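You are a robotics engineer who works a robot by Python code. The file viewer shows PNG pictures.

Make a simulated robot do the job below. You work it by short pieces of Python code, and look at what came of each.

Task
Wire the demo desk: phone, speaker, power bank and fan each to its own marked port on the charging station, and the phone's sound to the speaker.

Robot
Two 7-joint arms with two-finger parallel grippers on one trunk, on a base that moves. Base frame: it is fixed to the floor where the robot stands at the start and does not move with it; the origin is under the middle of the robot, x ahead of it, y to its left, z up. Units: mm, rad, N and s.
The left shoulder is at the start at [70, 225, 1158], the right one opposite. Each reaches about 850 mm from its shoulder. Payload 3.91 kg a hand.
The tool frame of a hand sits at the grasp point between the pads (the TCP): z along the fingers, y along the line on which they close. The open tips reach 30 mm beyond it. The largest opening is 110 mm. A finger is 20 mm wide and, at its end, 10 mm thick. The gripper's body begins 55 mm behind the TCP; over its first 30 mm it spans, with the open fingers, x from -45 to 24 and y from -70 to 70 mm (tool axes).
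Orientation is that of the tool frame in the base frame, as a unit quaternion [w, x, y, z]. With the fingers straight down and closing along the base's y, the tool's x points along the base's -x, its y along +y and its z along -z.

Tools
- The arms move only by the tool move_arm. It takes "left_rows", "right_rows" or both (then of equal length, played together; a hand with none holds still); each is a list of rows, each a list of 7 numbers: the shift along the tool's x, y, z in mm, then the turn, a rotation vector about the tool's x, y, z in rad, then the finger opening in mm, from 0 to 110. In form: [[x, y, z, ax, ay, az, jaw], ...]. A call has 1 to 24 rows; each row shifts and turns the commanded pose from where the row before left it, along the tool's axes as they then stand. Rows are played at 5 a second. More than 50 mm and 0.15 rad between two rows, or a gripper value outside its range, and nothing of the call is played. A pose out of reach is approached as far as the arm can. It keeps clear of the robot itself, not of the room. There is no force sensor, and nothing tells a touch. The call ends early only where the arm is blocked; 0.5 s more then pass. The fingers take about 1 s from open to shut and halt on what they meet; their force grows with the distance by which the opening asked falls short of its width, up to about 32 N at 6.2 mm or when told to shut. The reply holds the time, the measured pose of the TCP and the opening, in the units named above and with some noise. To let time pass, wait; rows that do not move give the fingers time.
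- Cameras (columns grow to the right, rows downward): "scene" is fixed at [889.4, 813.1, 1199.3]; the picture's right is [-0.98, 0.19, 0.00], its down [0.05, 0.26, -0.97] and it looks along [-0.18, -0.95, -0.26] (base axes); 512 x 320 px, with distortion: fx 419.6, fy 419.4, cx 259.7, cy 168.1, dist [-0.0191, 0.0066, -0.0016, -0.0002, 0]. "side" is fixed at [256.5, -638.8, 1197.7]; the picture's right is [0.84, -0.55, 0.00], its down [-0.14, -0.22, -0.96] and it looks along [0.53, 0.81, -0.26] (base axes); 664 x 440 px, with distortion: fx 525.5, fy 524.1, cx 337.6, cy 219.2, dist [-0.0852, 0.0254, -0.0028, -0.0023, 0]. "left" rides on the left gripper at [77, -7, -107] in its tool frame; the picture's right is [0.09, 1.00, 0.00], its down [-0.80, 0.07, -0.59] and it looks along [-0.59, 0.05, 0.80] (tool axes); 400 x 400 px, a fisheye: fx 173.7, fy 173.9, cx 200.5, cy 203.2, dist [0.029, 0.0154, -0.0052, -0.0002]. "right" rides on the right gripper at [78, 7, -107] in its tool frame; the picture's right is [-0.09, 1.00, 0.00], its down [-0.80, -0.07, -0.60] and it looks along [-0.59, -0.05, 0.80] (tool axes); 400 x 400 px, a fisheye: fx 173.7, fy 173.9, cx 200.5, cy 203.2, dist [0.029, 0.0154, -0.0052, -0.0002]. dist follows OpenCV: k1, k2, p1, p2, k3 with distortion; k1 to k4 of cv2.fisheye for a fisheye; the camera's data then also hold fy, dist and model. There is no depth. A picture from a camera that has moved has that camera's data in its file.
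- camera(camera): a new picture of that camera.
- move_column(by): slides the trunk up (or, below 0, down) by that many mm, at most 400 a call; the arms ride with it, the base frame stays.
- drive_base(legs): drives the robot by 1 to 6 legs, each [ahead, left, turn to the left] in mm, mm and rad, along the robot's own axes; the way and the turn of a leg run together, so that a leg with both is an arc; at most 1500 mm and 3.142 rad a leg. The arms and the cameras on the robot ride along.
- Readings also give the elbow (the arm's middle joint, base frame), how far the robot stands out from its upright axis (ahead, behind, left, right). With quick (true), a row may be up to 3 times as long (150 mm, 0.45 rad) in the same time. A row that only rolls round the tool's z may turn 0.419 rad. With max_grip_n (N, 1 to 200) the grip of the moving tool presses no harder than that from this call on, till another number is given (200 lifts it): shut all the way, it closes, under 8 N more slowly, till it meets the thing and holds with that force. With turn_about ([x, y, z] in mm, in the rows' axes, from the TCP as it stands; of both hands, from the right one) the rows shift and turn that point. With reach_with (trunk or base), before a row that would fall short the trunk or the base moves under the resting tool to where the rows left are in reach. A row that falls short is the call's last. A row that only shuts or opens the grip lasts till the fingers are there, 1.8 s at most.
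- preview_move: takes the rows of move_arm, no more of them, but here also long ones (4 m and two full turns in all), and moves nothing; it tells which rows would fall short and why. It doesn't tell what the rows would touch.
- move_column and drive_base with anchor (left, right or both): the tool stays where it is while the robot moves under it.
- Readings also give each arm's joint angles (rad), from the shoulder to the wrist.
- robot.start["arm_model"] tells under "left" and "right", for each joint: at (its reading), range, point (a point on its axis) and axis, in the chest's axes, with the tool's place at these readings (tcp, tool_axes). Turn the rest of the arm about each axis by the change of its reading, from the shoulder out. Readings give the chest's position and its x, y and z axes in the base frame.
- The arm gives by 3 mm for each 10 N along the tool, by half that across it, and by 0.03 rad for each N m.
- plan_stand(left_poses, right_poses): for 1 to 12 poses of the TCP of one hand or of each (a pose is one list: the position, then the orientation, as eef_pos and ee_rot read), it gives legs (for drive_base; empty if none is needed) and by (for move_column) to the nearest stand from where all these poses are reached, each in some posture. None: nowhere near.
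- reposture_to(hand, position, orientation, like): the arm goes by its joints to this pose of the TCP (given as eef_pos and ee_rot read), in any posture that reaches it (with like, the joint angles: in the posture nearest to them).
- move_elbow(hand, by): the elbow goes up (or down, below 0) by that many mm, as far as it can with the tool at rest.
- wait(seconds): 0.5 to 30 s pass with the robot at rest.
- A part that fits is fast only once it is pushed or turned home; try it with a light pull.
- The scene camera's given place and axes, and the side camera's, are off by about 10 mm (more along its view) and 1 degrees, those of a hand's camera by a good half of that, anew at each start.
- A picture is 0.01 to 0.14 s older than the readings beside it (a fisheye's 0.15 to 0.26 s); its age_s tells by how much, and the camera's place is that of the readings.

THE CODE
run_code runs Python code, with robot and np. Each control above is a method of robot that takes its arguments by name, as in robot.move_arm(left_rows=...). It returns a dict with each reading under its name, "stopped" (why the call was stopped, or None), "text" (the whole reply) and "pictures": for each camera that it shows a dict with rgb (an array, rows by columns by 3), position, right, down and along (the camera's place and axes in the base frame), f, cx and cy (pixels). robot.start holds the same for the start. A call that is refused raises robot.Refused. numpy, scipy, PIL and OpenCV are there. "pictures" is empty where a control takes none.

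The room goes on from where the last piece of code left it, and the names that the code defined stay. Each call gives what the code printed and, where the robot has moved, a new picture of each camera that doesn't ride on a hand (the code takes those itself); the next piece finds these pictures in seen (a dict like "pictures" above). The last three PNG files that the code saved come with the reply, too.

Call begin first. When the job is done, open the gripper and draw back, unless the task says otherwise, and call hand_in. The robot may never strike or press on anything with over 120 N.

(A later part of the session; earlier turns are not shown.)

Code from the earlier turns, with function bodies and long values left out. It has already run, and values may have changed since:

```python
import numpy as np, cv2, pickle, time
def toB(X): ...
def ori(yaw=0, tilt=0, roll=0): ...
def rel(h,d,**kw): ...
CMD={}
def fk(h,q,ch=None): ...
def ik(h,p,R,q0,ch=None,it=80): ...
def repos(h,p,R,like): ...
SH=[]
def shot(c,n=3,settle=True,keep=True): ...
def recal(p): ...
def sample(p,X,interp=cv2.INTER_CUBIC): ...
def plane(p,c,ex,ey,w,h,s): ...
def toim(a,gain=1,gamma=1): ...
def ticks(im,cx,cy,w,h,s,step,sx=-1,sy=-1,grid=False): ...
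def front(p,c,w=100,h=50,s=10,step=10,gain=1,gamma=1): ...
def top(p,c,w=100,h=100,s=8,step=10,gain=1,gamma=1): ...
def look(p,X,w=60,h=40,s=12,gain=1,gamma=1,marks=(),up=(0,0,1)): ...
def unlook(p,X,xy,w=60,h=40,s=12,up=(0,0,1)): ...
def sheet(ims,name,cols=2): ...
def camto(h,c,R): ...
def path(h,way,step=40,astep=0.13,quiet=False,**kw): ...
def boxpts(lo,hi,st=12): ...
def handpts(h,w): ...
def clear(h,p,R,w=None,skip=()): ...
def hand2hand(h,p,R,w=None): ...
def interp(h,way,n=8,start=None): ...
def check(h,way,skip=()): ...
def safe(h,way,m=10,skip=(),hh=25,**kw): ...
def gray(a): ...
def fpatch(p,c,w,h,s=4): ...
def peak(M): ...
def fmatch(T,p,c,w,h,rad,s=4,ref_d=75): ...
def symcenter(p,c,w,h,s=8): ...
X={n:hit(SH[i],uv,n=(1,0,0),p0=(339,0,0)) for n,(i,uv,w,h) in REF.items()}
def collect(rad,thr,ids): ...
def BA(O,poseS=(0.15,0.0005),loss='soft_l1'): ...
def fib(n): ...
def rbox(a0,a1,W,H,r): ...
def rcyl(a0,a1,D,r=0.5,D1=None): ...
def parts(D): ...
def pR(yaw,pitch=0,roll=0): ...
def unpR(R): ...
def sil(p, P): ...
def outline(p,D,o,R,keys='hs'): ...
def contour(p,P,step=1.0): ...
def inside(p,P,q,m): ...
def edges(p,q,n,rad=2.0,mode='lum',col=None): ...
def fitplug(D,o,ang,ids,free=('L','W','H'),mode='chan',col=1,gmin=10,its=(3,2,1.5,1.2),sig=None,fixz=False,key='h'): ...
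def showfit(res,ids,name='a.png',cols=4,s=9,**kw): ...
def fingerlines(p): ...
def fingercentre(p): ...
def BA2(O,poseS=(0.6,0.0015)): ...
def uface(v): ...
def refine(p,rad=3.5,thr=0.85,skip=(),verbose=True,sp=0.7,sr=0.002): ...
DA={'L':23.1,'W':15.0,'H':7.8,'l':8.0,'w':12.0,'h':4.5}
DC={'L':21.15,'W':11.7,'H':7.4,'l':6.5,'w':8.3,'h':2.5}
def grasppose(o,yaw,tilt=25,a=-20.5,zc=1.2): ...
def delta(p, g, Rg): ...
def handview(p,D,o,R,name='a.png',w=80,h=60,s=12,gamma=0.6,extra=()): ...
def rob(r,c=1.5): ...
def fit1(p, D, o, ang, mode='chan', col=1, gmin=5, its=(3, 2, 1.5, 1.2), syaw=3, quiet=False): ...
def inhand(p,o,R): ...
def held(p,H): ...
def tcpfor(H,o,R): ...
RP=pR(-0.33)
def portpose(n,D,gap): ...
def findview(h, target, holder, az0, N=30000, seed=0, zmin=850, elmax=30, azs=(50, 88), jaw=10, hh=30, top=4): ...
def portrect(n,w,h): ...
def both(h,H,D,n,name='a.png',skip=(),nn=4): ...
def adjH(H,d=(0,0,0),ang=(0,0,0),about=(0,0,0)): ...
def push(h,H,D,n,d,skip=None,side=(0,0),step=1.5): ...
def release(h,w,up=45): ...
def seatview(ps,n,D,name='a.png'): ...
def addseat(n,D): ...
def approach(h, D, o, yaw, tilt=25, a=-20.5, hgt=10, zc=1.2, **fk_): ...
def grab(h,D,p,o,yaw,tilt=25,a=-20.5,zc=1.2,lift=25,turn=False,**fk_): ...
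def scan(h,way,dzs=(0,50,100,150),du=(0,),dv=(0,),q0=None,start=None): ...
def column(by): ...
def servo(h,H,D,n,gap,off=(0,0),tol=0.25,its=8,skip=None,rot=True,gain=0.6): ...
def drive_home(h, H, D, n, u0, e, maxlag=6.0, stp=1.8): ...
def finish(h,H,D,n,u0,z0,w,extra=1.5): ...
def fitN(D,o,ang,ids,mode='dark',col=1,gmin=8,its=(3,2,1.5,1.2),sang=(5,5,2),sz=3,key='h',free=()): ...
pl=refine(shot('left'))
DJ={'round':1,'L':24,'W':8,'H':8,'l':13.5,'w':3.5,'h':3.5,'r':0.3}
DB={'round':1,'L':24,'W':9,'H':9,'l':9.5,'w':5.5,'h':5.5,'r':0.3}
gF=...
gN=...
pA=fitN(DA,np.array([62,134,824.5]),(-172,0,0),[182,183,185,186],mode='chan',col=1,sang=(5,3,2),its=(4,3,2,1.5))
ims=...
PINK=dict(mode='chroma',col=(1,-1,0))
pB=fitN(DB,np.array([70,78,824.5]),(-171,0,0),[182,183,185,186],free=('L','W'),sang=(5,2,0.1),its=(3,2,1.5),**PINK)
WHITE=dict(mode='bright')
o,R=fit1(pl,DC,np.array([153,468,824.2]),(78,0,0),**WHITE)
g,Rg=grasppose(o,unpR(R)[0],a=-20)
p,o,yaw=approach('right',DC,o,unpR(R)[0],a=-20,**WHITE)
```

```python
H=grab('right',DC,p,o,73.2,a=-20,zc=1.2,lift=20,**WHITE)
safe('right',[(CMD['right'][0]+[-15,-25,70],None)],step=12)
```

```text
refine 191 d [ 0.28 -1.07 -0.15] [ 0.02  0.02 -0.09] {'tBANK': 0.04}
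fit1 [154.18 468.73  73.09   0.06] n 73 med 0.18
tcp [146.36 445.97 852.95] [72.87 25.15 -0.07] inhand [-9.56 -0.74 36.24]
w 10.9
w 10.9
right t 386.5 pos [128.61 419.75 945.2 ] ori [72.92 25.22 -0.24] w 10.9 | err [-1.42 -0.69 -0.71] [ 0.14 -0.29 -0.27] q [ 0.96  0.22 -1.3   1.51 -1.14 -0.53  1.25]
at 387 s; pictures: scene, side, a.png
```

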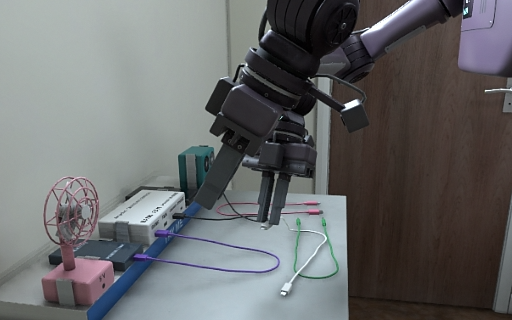

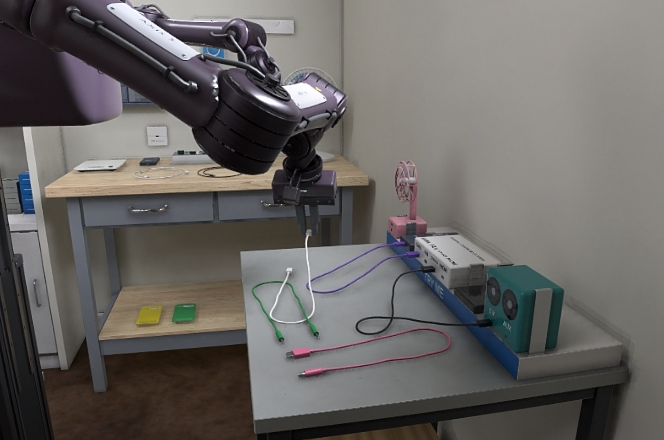

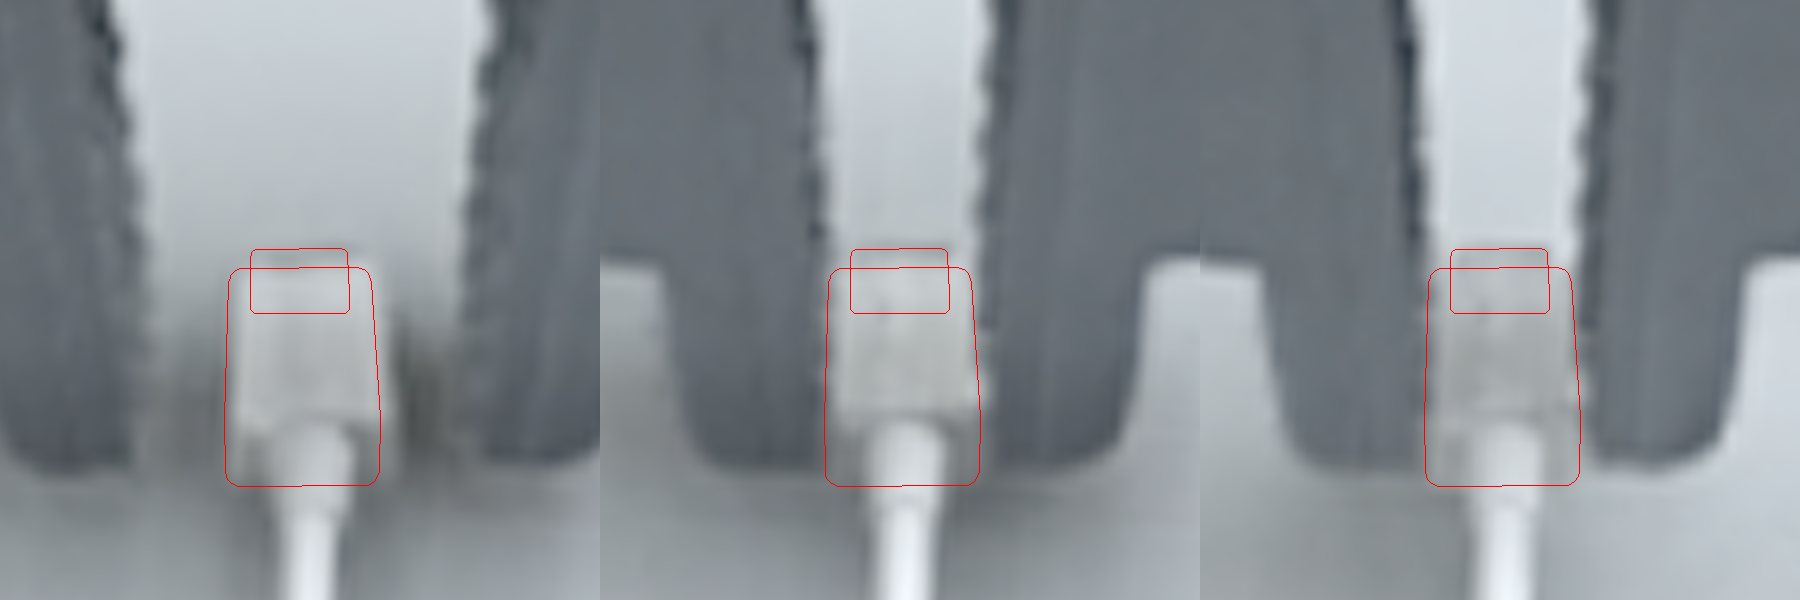

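```python
tp,tR=tcpfor(H,*portpose('sPH',DC,12)); print(tp)
safe('right',[([210,360,950],ori(45,25)),([270,275,940],ori(10,25)),([290,269,915],tR),(tp,tR)],step=15,astep=0.09,m=8)
Rv=ori(-38,76,-24); tv=np.array([325,402,966.]); way=[([200,500,1030],ori(-20,55,-10),10),([270,440,1010],Rv),(tv,Rv)]; print(check('left',way))
safe('left',way,m=15)
p,v=both('right',H,DC,'sPH')
```

```text
[301.01 269.49 897.94]
right t 390.8 pos [302.21 269.87 895.5 ] ori [-0.56 25.53 -0.45] w 10.9 | err [ 1.2   0.38 -2.44] [-0.45 -0.38 -0.23] q [ 0.92  0.24 -1.15  1.11 -0.92 -0.89  1.89]
((21.3, 'body', 'fanhead'), 34.8)
left t 393.7 pos [325.23 404.82 965.4 ] ori [-37.94  75.85 -23.94] w 9.7 | err [ 0.23  2.82 -0.6 ] [ 0.13  0.07 -0.  ] q [ 1.01  0.75 -1.74  1.37  0.36  0.13  1.67]
refine 194 d [ 0.22 -0.54  0.29] [-0.01 -0.03  0.04] {'aux': 0.1, 't5v': 0.3, 'taux': 0.08, 'phC': 0.03, 'phJ': 0.15, 'sPH': 0.45, 'sFAN': 0.1, 'tBANK': 0.03, 'tFAN': 0.01}
refine 195 d [ 0.7  -0.21 -0.23] [ 0.02 -0.04  0.03] {'sPH': 0.01, 'tSPK': 0.02, 'sFAN': 0.1, 'tBANK': 0.11, 'tFAN': 0.05}
tip-port [-10.59  -0.71  -2.1 ] ang [-0.47  0.39 -0.06]
at 394 s; pictures: scene, side, a.png
```

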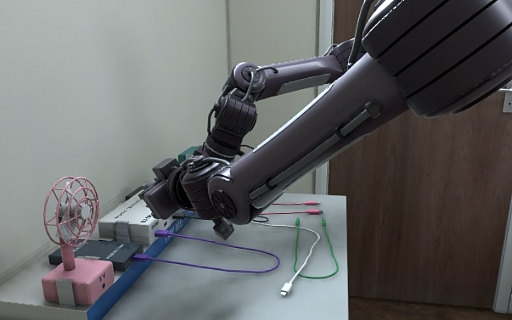

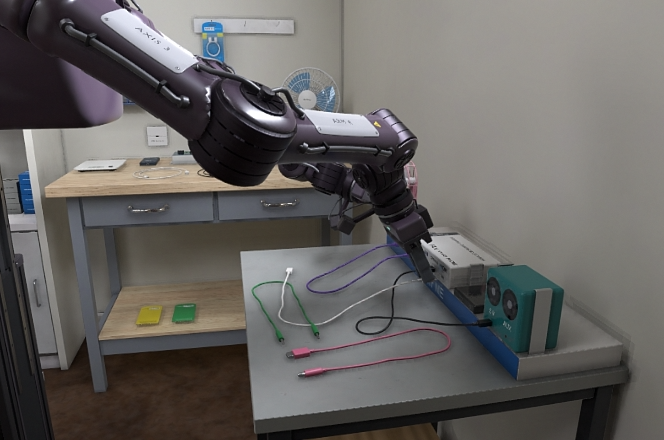

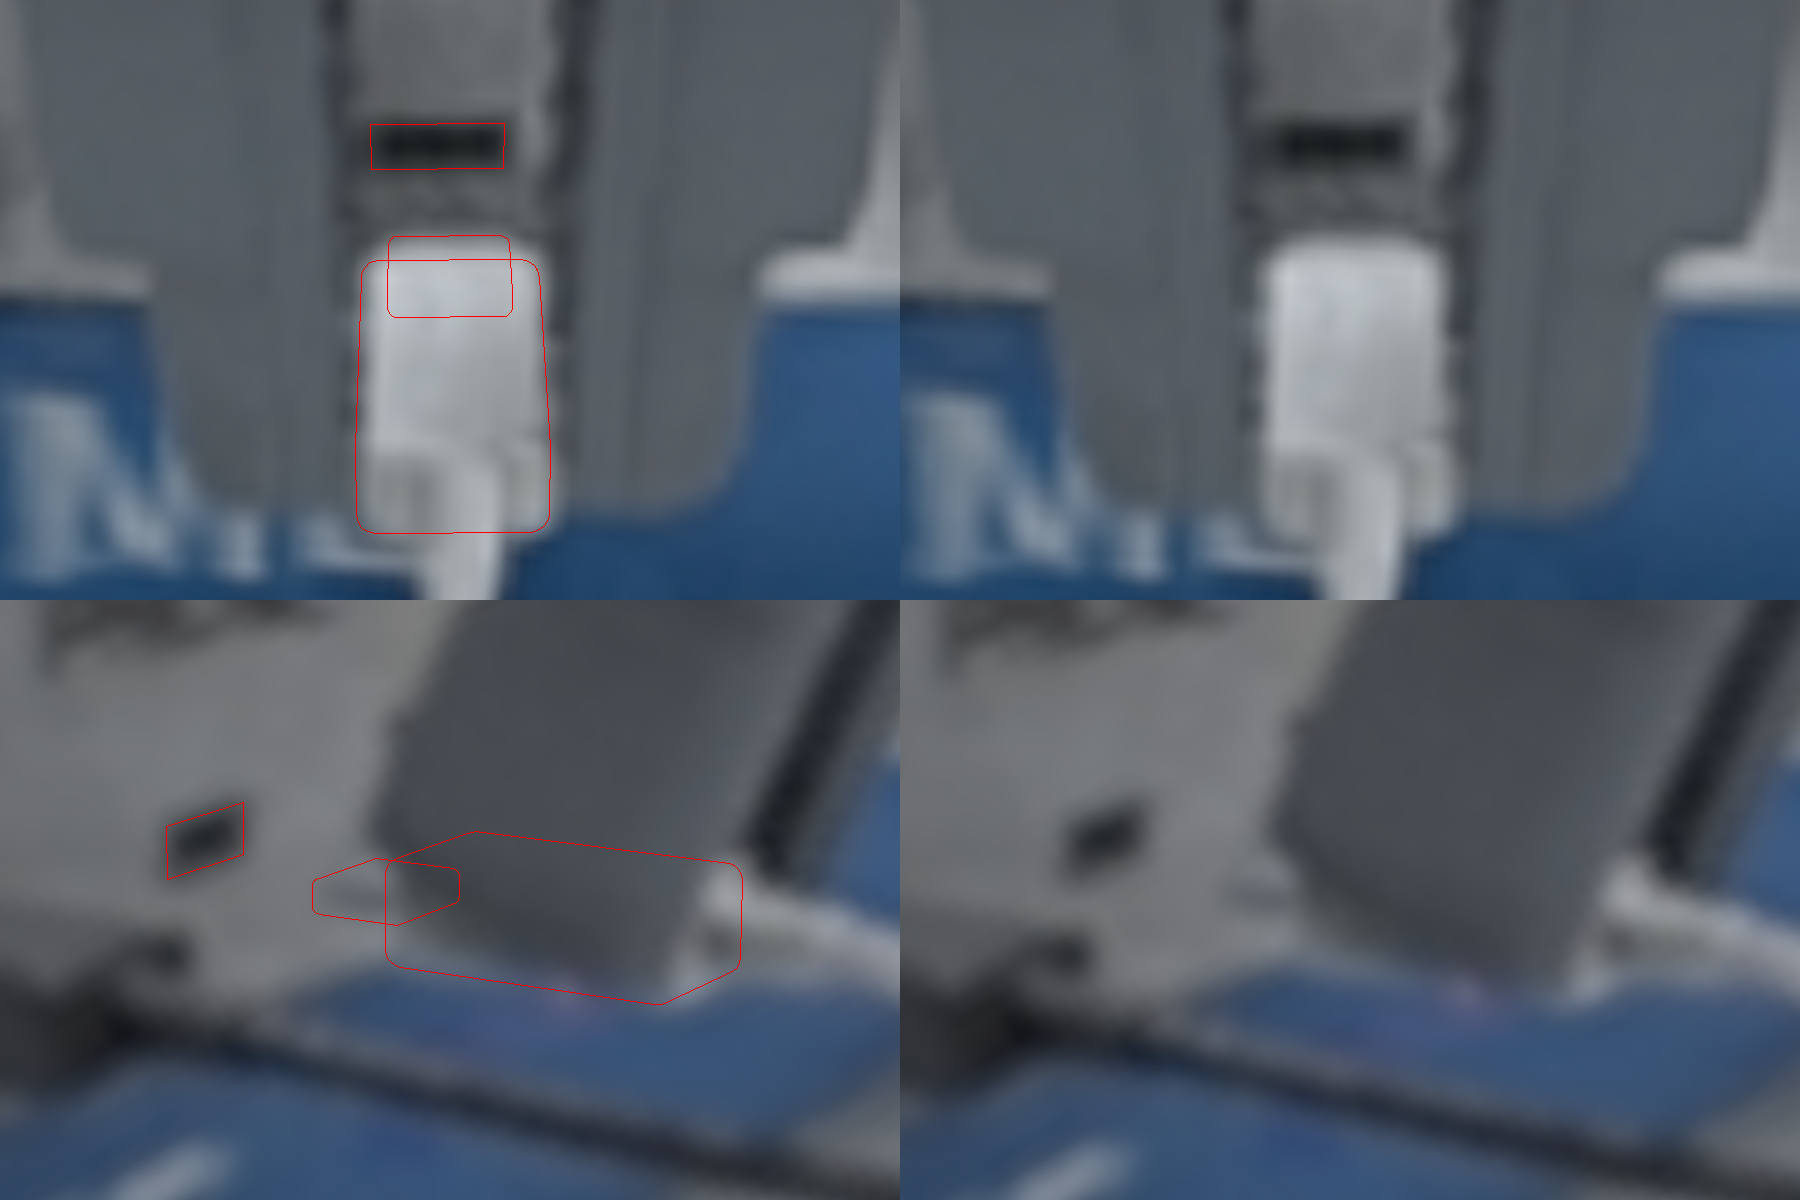

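```python
H=adjH(H,(-1.0,-0.35,0.5))
rel('right',[-14,0,-1],step=6,quiet=True)
def both(h,H,D,n,name='a.png',skip=(),nn=4,gain=1.0,gamma=0.7,again=None):
    o_='left' if h=='right' else 'right'
    if again: p,v=again
    else: p=refine(shot(h,nn),skip=skip); v=refine(shot(o_,nn,settle=False),skip=skip)
    o,R=held(p,H); tip=o+R[:,0]*D['l']; print('tip-port',(tip-X[n])@RP,'ang',unpR(R))
    ims=[]
    for q in(p,v):
        c=o if q is p else o-R[:,0]*2
        ims+= [look(q,c,w=60,h=40,s=15,gain=gain,gamma=gamma,marks=outline(q,D,o,R)+[portrect(n,D['w']+1.2,D['h']+1.2)]),look(q,c,w=60,h=40,s=15,gain=gain,gamma=gamma)]
    sheet(ims,name); return p,v
p,v=both('right',H,DC,'sPH',nn=6,gain=1.9,gamma=1.0,skip=('sPH',))
```

```text
refine 196 d [ 0.38 -0.82 -0.22] [-0.02 -0.   -0.08] {'aux': 0.09, 't5v': 0.24, 'taux': 0.09, 'phJ': 0.06, 'sFAN': 0.02, 'tBANK': 0.07, 'tFAN': 0.05}
refine 197 d [ 0.74 -0.29 -0.27] [ 0.   -0.04  0.04] {'tSPK': 0.04, 'sFAN': 0.11, 'tBANK': 0.13, 'tFAN': 0.09}
tip-port [-25.55  -0.73  -2.16] ang [-0.47  0.18  0.33]
at 396 s; pictures: scene, side, a.png
```

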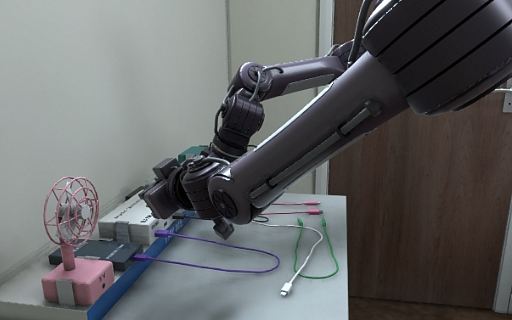

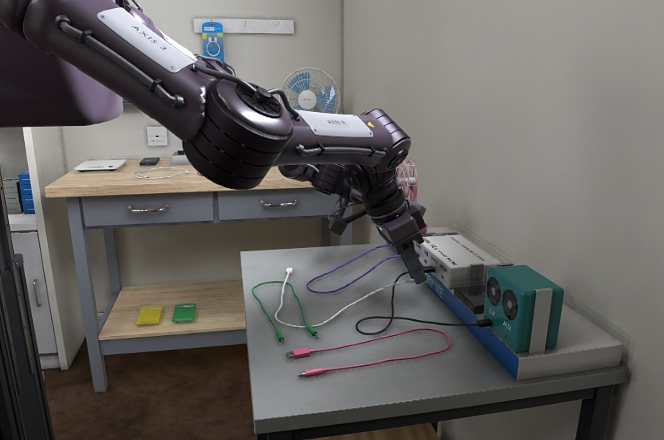

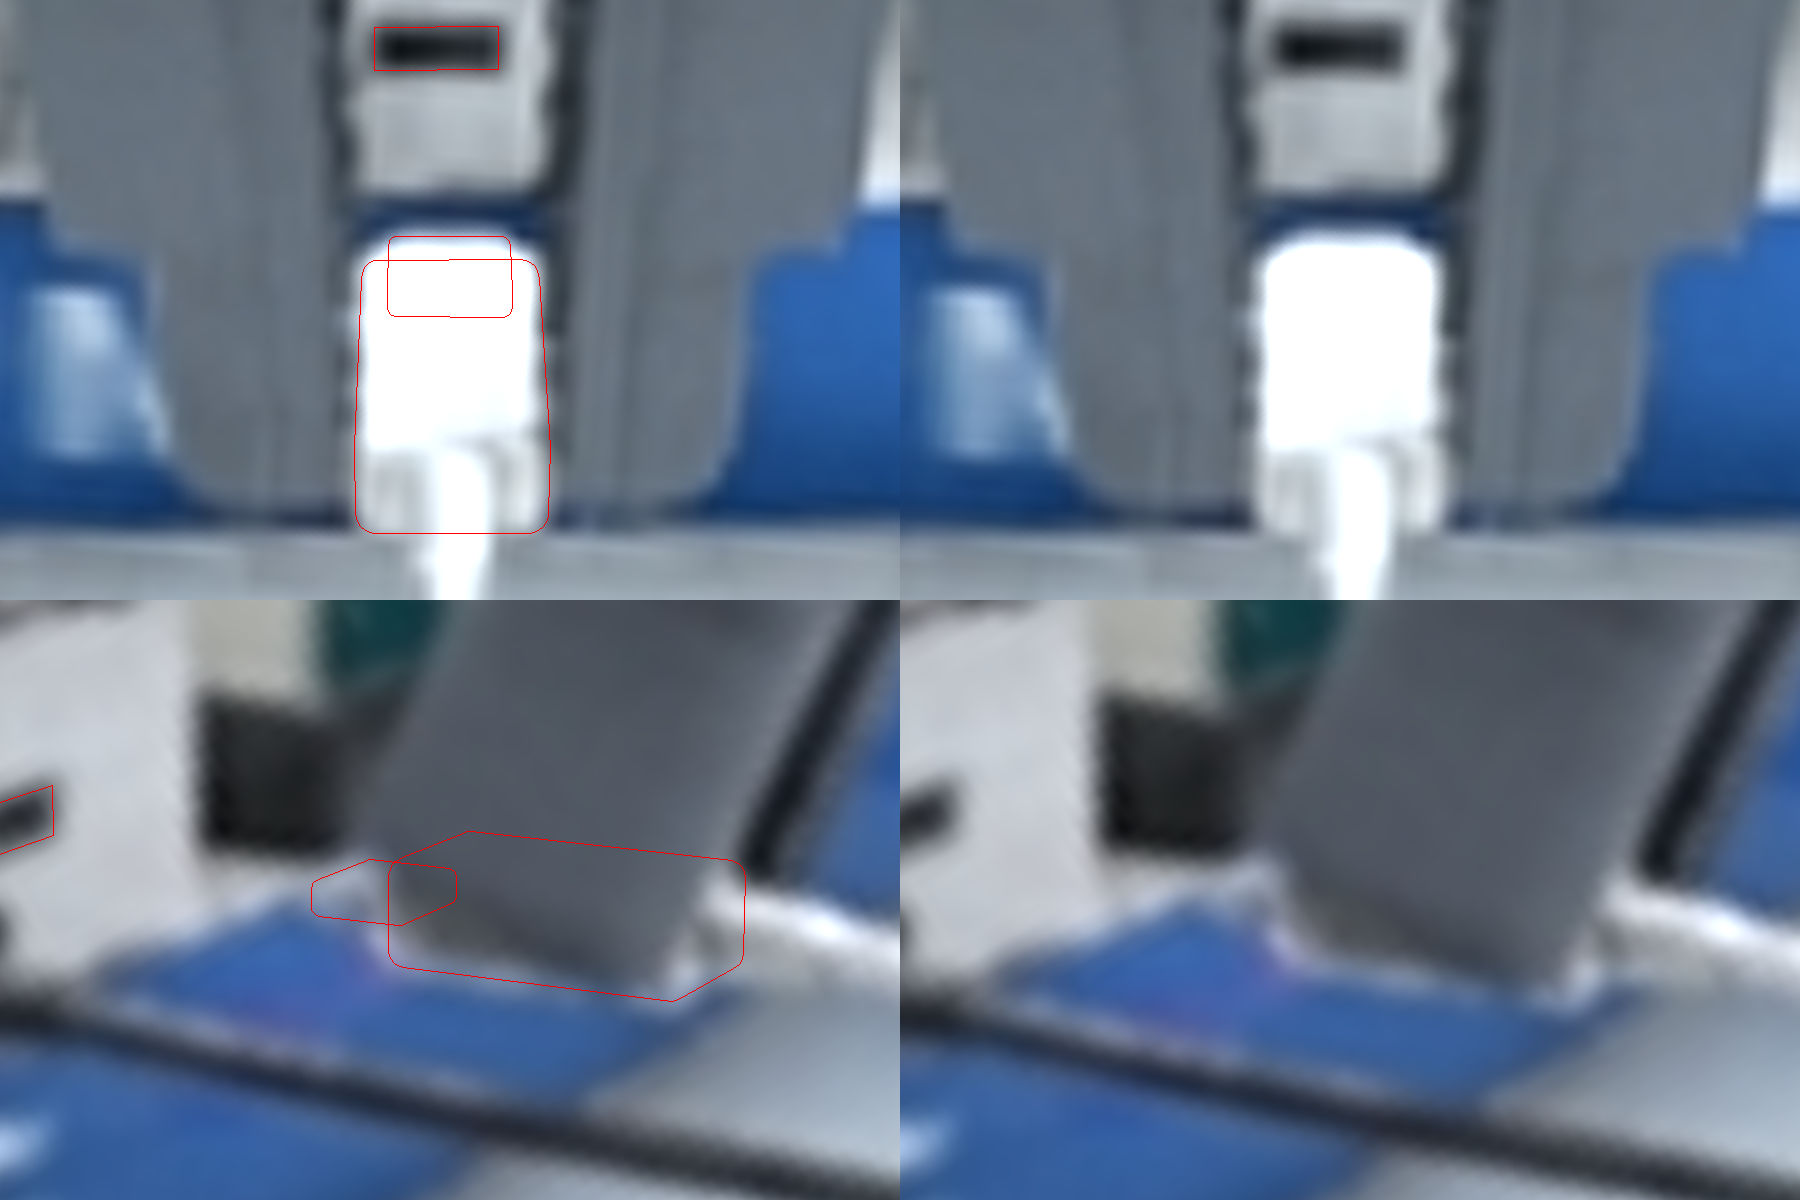

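```python
H=adjH(H,(0.35,0,-0.2))
def start_in(h,H,D,n,pre=0.0,gap=1.5):
    e=servo(h,H,D,n,gap,tol=0.22,its=10)
    u0=CMD[h][0][0]-e[0]; z0=CMD[h][0][2]-e[2]
    if np.abs(e[1:]).max()<0.35:
        e=push(h,H,D,n,2.0,side=(pre-0.5*e[1],-0.15-0.5*e[2])); e=push(h,H,D,n,1.8,side=(-0.8*e[1],-0.3-0.5*e[2]))
        e=push(h,H,D,n,1.2,side=(-0.8*e[1],-0.25-0.5*e[2]))
    print('u0',u0,'z0',z0,'lag',CMD[h][0][0]-u0-e[0]); return e,u0,z0
e,u0,z0=start_in('right',H,DC,'sPH',pre=0.3)
p,v=both('right',H,DC,'sPH',skip=('sPH',),gain=1.5,gamma=1)
```

```text
tip-port [-25.11  -0.63  -2.17] ang [-0.46  0.19  0.31] lm 7 cmd [287.01 269.49 896.94]
 tip-port [-2.76 -0.91 -1.79] ang [-0.5   0.23  0.31] lm 7 cmd [310.13 269.73 898.6 ]
 tip-port [-2.06 -0.7  -0.08] ang [-0.48  0.2   0.31] lm 8 cmd [310.88 270.27 899.9 ]
 tip-port [-2.13 -0.81 -0.18] ang [-0.49  0.19  0.29] lm 7 cmd [311.22 270.69 899.94]
 tip-port [-1.7   0.04 -0.14] ang [-0.55  0.21  0.28] lm 8 cmd [311.6  271.18 900.05]
 push 2.0 tip-port [-0.39  0.19 -0.01] ang [-0.51  0.06  0.26] lm 8 cmd [313.6  271.45 899.97] read-cmd [-0.29 -0.76 -1.77] w 10.9
 push 1.8 tip-port [ 0.46  0.46 -0.09] ang [-0.53 -0.12  0.2 ] lm 8 cmd [315.4  271.29 899.68] read-cmd [-1.74 -0.13 -1.58] w 10.9
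 push 1.2 tip-port [ 0.91  0.45 -0.12] ang [-0.4  -0.14  0.27] lm 8 cmd [316.6  270.91 899.47] read-cmd [-2.36  0.15 -1.37] w 10.9
u0 313.3008339837754 z0 900.1934692738043 lag 2.38466192884401
refine 206 d [ 0.37 -1.03  0.33] [-0.07  0.    0.01] {'aux': 0.18, 't5v': 0.15, 'taux': 0.11, 'phC': 0.05, 'phJ': 0.05, 'sFAN': 0.02, 'tBANK': 0.09, 'tFAN': 0.07}
refine 207 d [ 0.03 -1.22 -0.13] [-0.   -0.01  0.02] {'sFAN': 0.11, 'tBANK': 0.15, 'tFAN': 0.01}
tip-port [ 0.92  0.45 -0.12] ang [-0.4  -0.15  0.26]
at 406 s; pictures: scene, side, a.png
```

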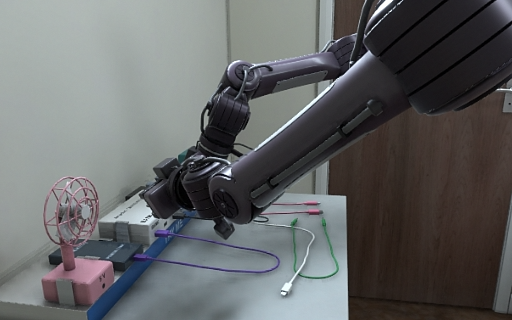

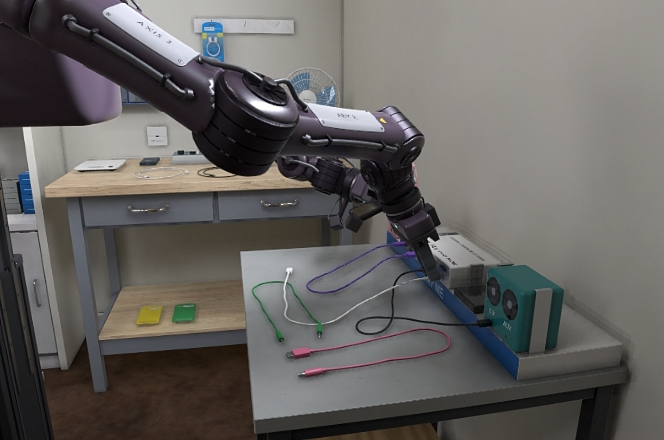

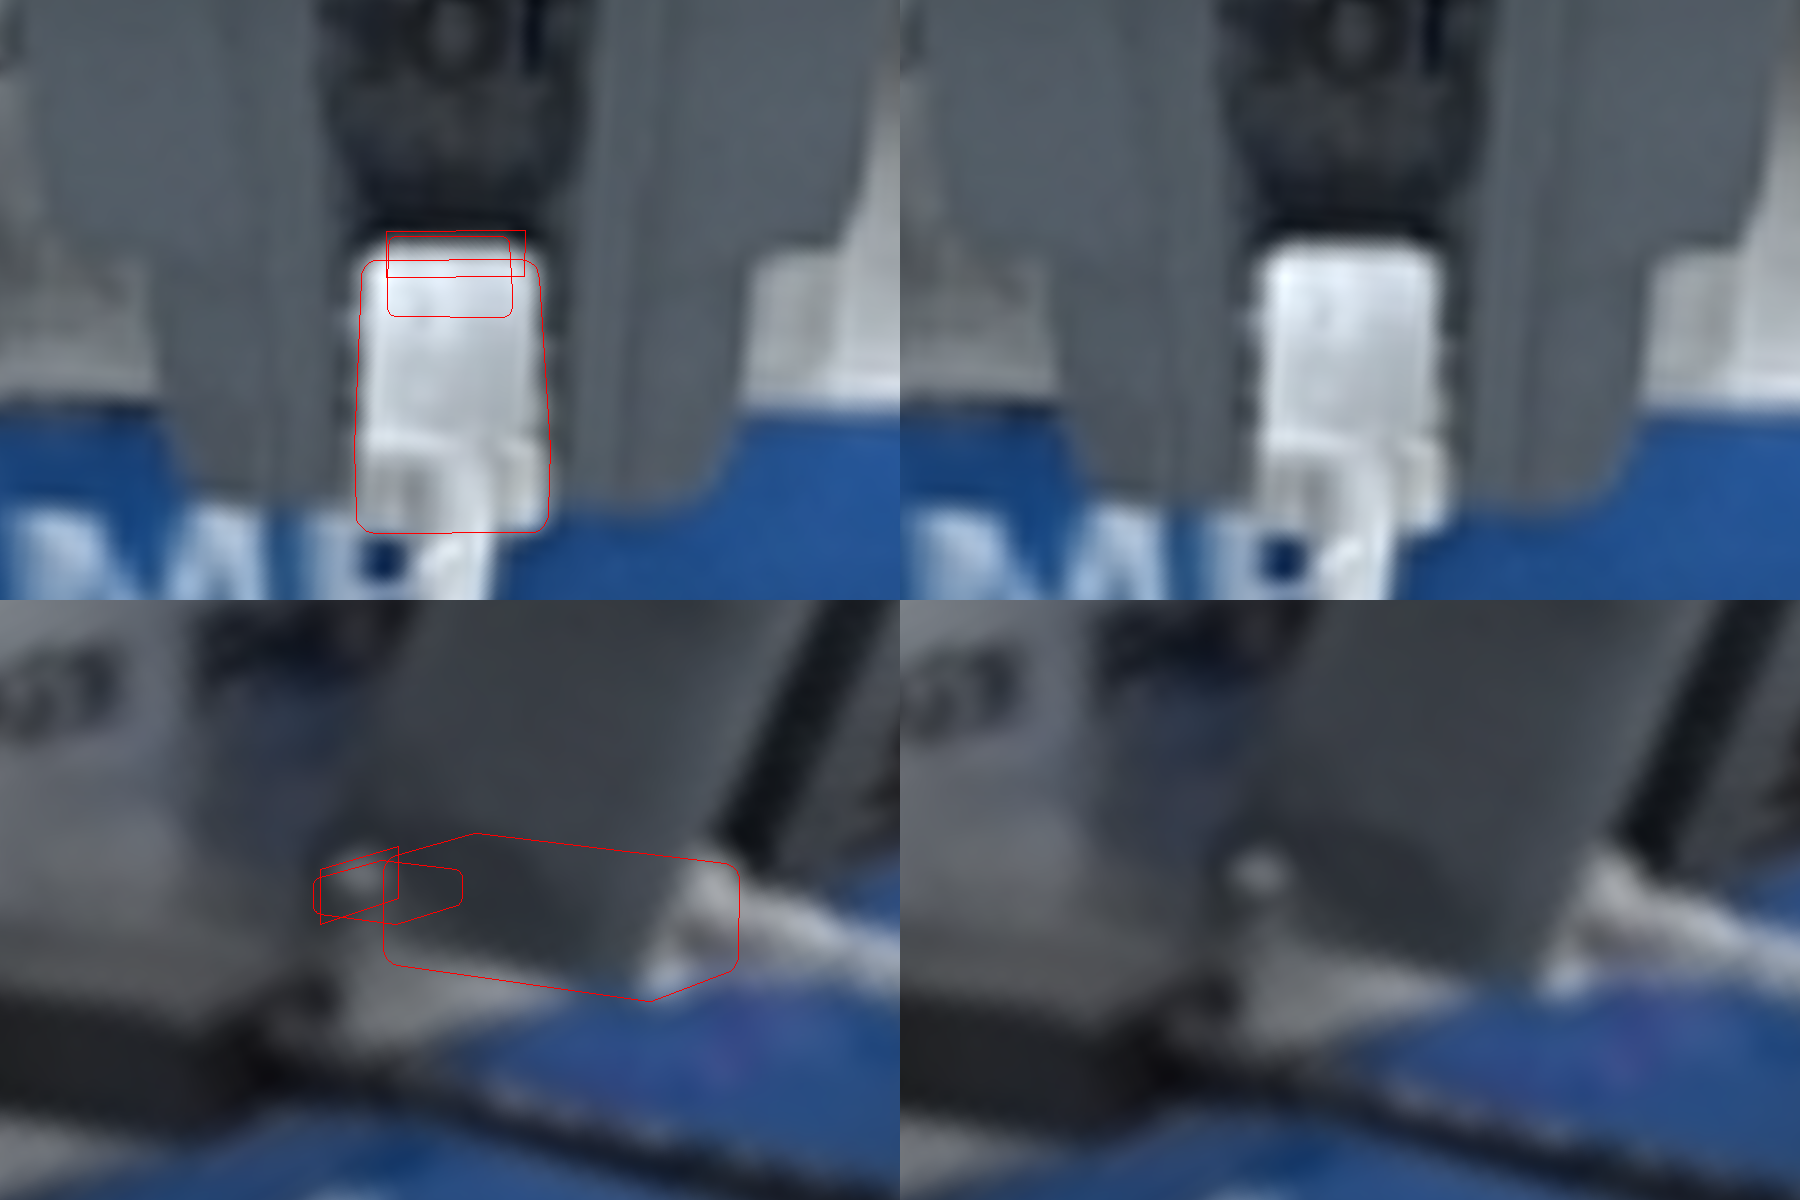

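```python
def go_home(h,H,D,n,u0,e,maxlag=7.3,stp=1.4,N=12):
    for k in range(N):
        last=e[0]; lag=CMD[h][0][0]-u0-e[0]
        e=push(h,H,D,n,stp,side=(float(np.clip(-0.4*e[1],-0.2,0.2)),-0.25 if (k<5 and lag>1) else 0)); lag=CMD[h][0][0]-u0-e[0]; print('   lag',round(lag,2))
        if e[0]>D['l']-1.0 or lag>maxlag or (e[0]<1.5 and lag>4.5): break
    return e
e=go_home('right',H,DC,'sPH',u0,e)
p,v=both('right',H,DC,'sPH',skip=('sPH',),gain=1.5,gamma=1)
```

```text
push 1.4 tip-port [ 1.77  0.37 -0.02] ang [-0.33 -0.19  0.21] lm 8 cmd [318.   270.72 899.22] read-cmd [-3.09 -0.79 -1.02] w 10.9
   lag 2.93
 push 1.4 tip-port [ 2.    0.36 -0.04] ang [-0.31 -0.26  0.18] lm 8 cmd [319.4  270.56 898.97] read-cmd [-4.17 -0.61 -0.77] w 10.9
   lag 4.09
 push 1.4 tip-port [ 2.75  0.28 -0.16] ang [-0.27 -0.41  0.2 ] lm 8 cmd [320.8  270.41 898.72] read-cmd [-3.92 -0.01 -0.92] w 10.9
   lag 4.75
 push 1.4 tip-port [ 3.05  0.19 -0.42] ang [-0.19 -0.47  0.23] lm 8 cmd [322.2  270.29 898.47] read-cmd [-4.97  0.04 -0.87] w 10.9
   lag 5.85
 push 1.4 tip-port [ 6.23  0.23 -0.46] ang [-0.35 -0.44  0.26] lm 8 cmd [323.6  270.2  898.22] read-cmd [-3.32  0.6   0.38] w 10.9
   lag 4.06
refine 213 d [ 0.64 -0.24 -0.06] [ 0.04 -0.   -0.03] {'aux': 0.29, 't5v': 0.12, 'taux': 0.06, 'phC': 0.11, 'phJ': 0.03, 'sFAN': 0.05, 'tBANK': 0.1, 'tFAN': 0.06}
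refine 214 d [ 0.02 -1.2  -0.11] [ 0.   -0.01  0.02] {'sFAN': 0.1, 'tBANK': 0.15, 'tFAN': 0.01}
tip-port [ 6.23  0.23 -0.47] ang [-0.36 -0.45  0.27]
at 411 s; pictures: scene, side, a.png
```

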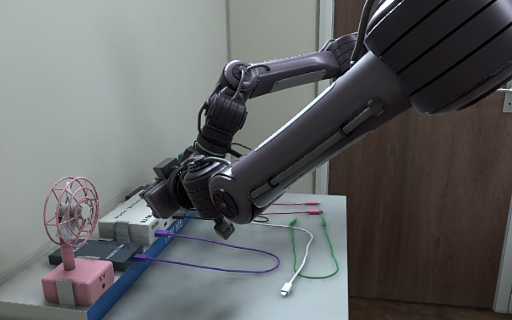

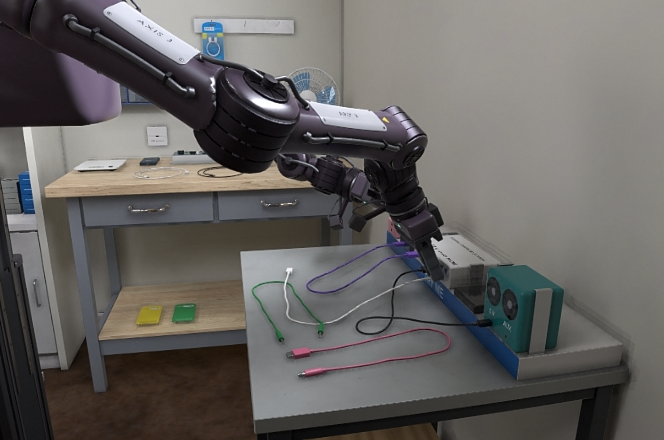

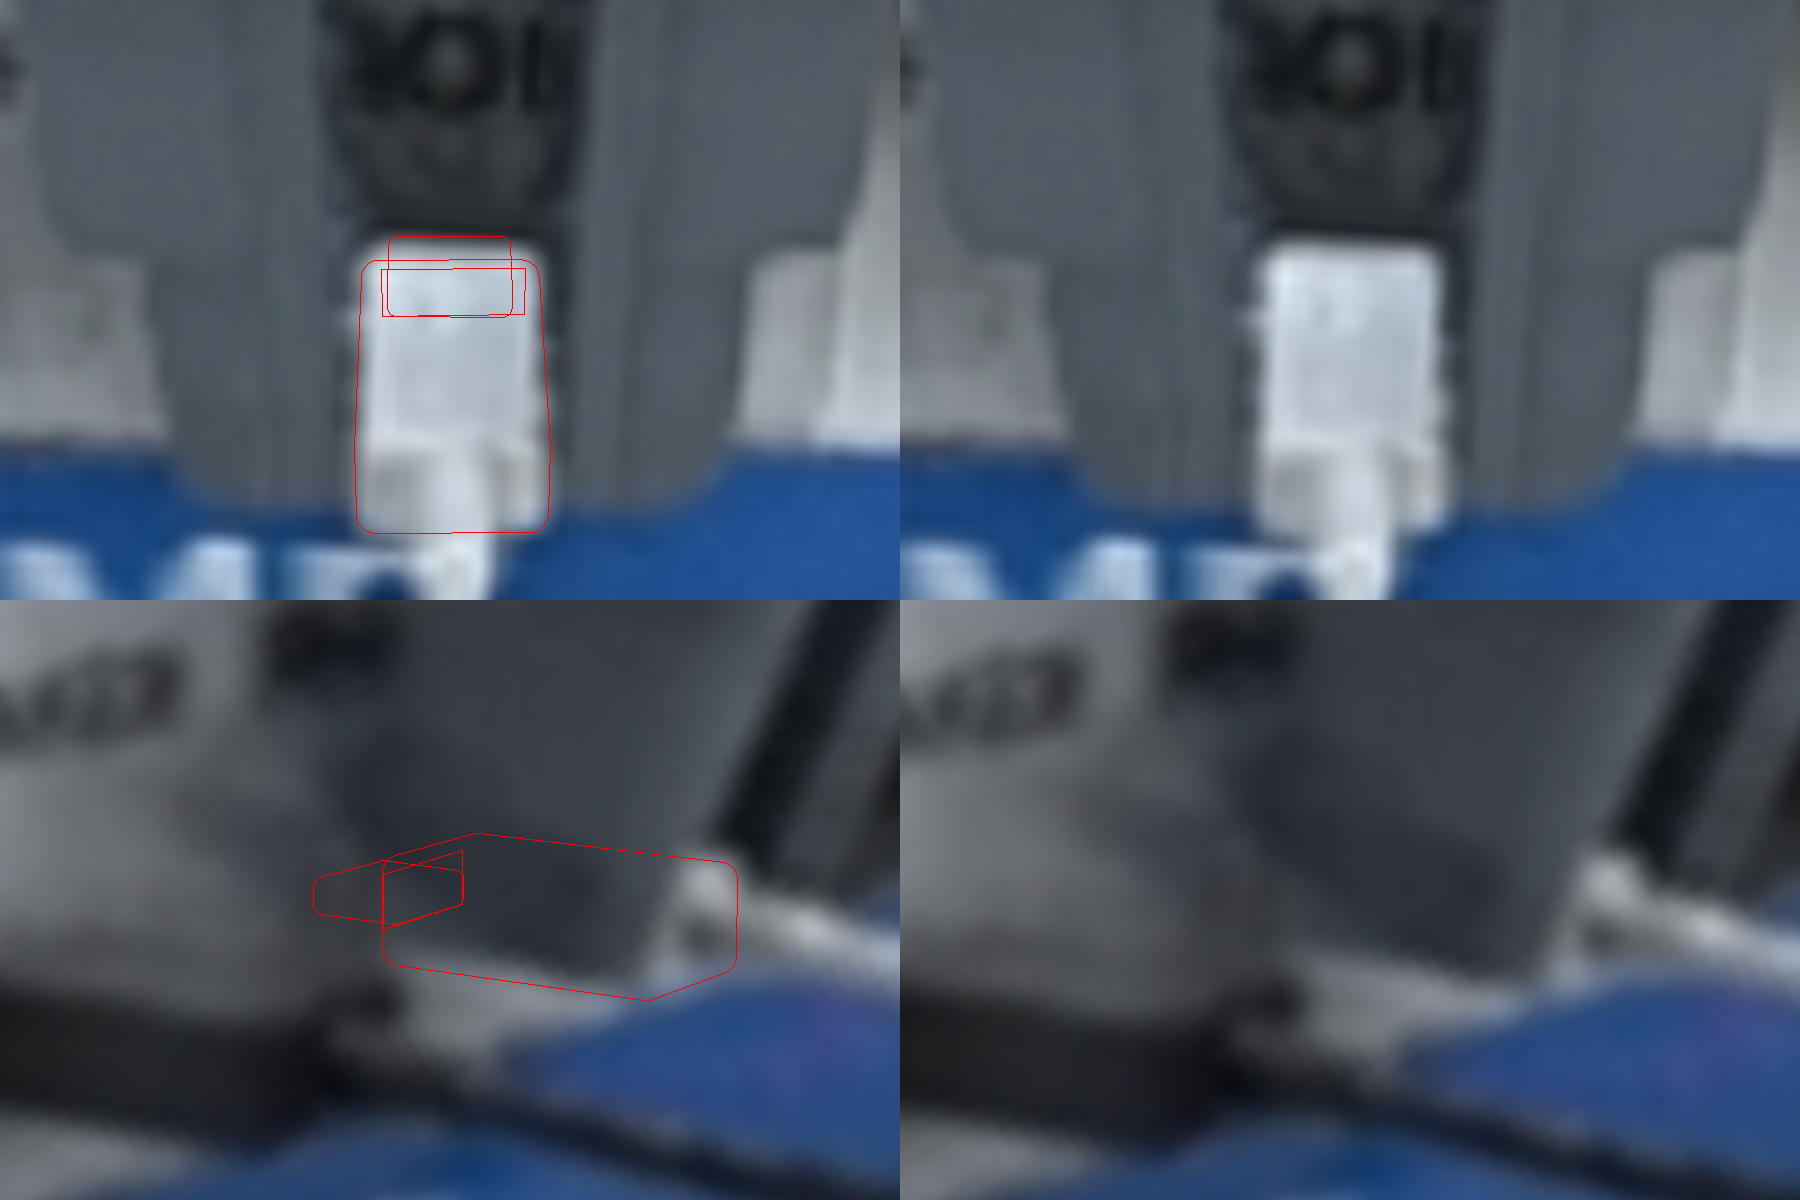

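```python
p,v=finish('right',H,DC,'sPH',u0+0.5,z0-0.6,23,extra=1.5)
safe('left',[([270,440,1010],None),([180,520,1020],ori(-10,40))],quiet=True)
safe('right',[([220,150,990],ori(0,25)),([130,-10,1050],ori(0,30))],quiet=True)
safe('left',[([190,330,960],ori(0,10),110)],quiet=True)
pl=refine(shot('left')); top(pl,[165,310,824],w=420,h=330,s=4,step=20).save('b.png')
```

```text
push 1.5 tip-port [ 6.26  0.23 -0.57] ang [-0.34 -0.45  0.27] lm 8 cmd [325.1  270.19 898.22] read-cmd [-4.73  0.65  0.28] w 10.9
 push -5.035429617665216 tip-port [ 6.26  0.21 -0.5 ] ang [-0.43 -0.1   0.31] lm 8 cmd [320.06 270.22 899.59] read-cmd [ 0.17  0.67 -1.19] w 10.9
 push -1.8 tip-port [ 6.26  0.17 -0.45] ang [-0.5   0.28  0.35] lm 8 cmd [318.26 270.23 899.89] read-cmd [ 1.75  0.68 -1.69] w 10.9
after pull -0.0
refine 218 d [0.55 0.67 0.74] [ 0.04 -0.04  0.06] {'aux': 0.11, 't5v': 0.08, 'taux': 0.01, 'sFAN': 0.02, 'tFAN': 0.03}
refine 219 d [-0.44 -0.61 -1.38] [ 0.03  0.02 -0.02] {'tSPK': 0.08, 'sFAN': 0.08, 'tBANK': 0.08, 'tFAN': 0.06}
refine 220 d [-0.41 -1.19 -0.75] [-0.06  0.07 -0.08] {'sFAN': 0.08}
at 427 s; pictures: scene, side, a.png, b.png
```

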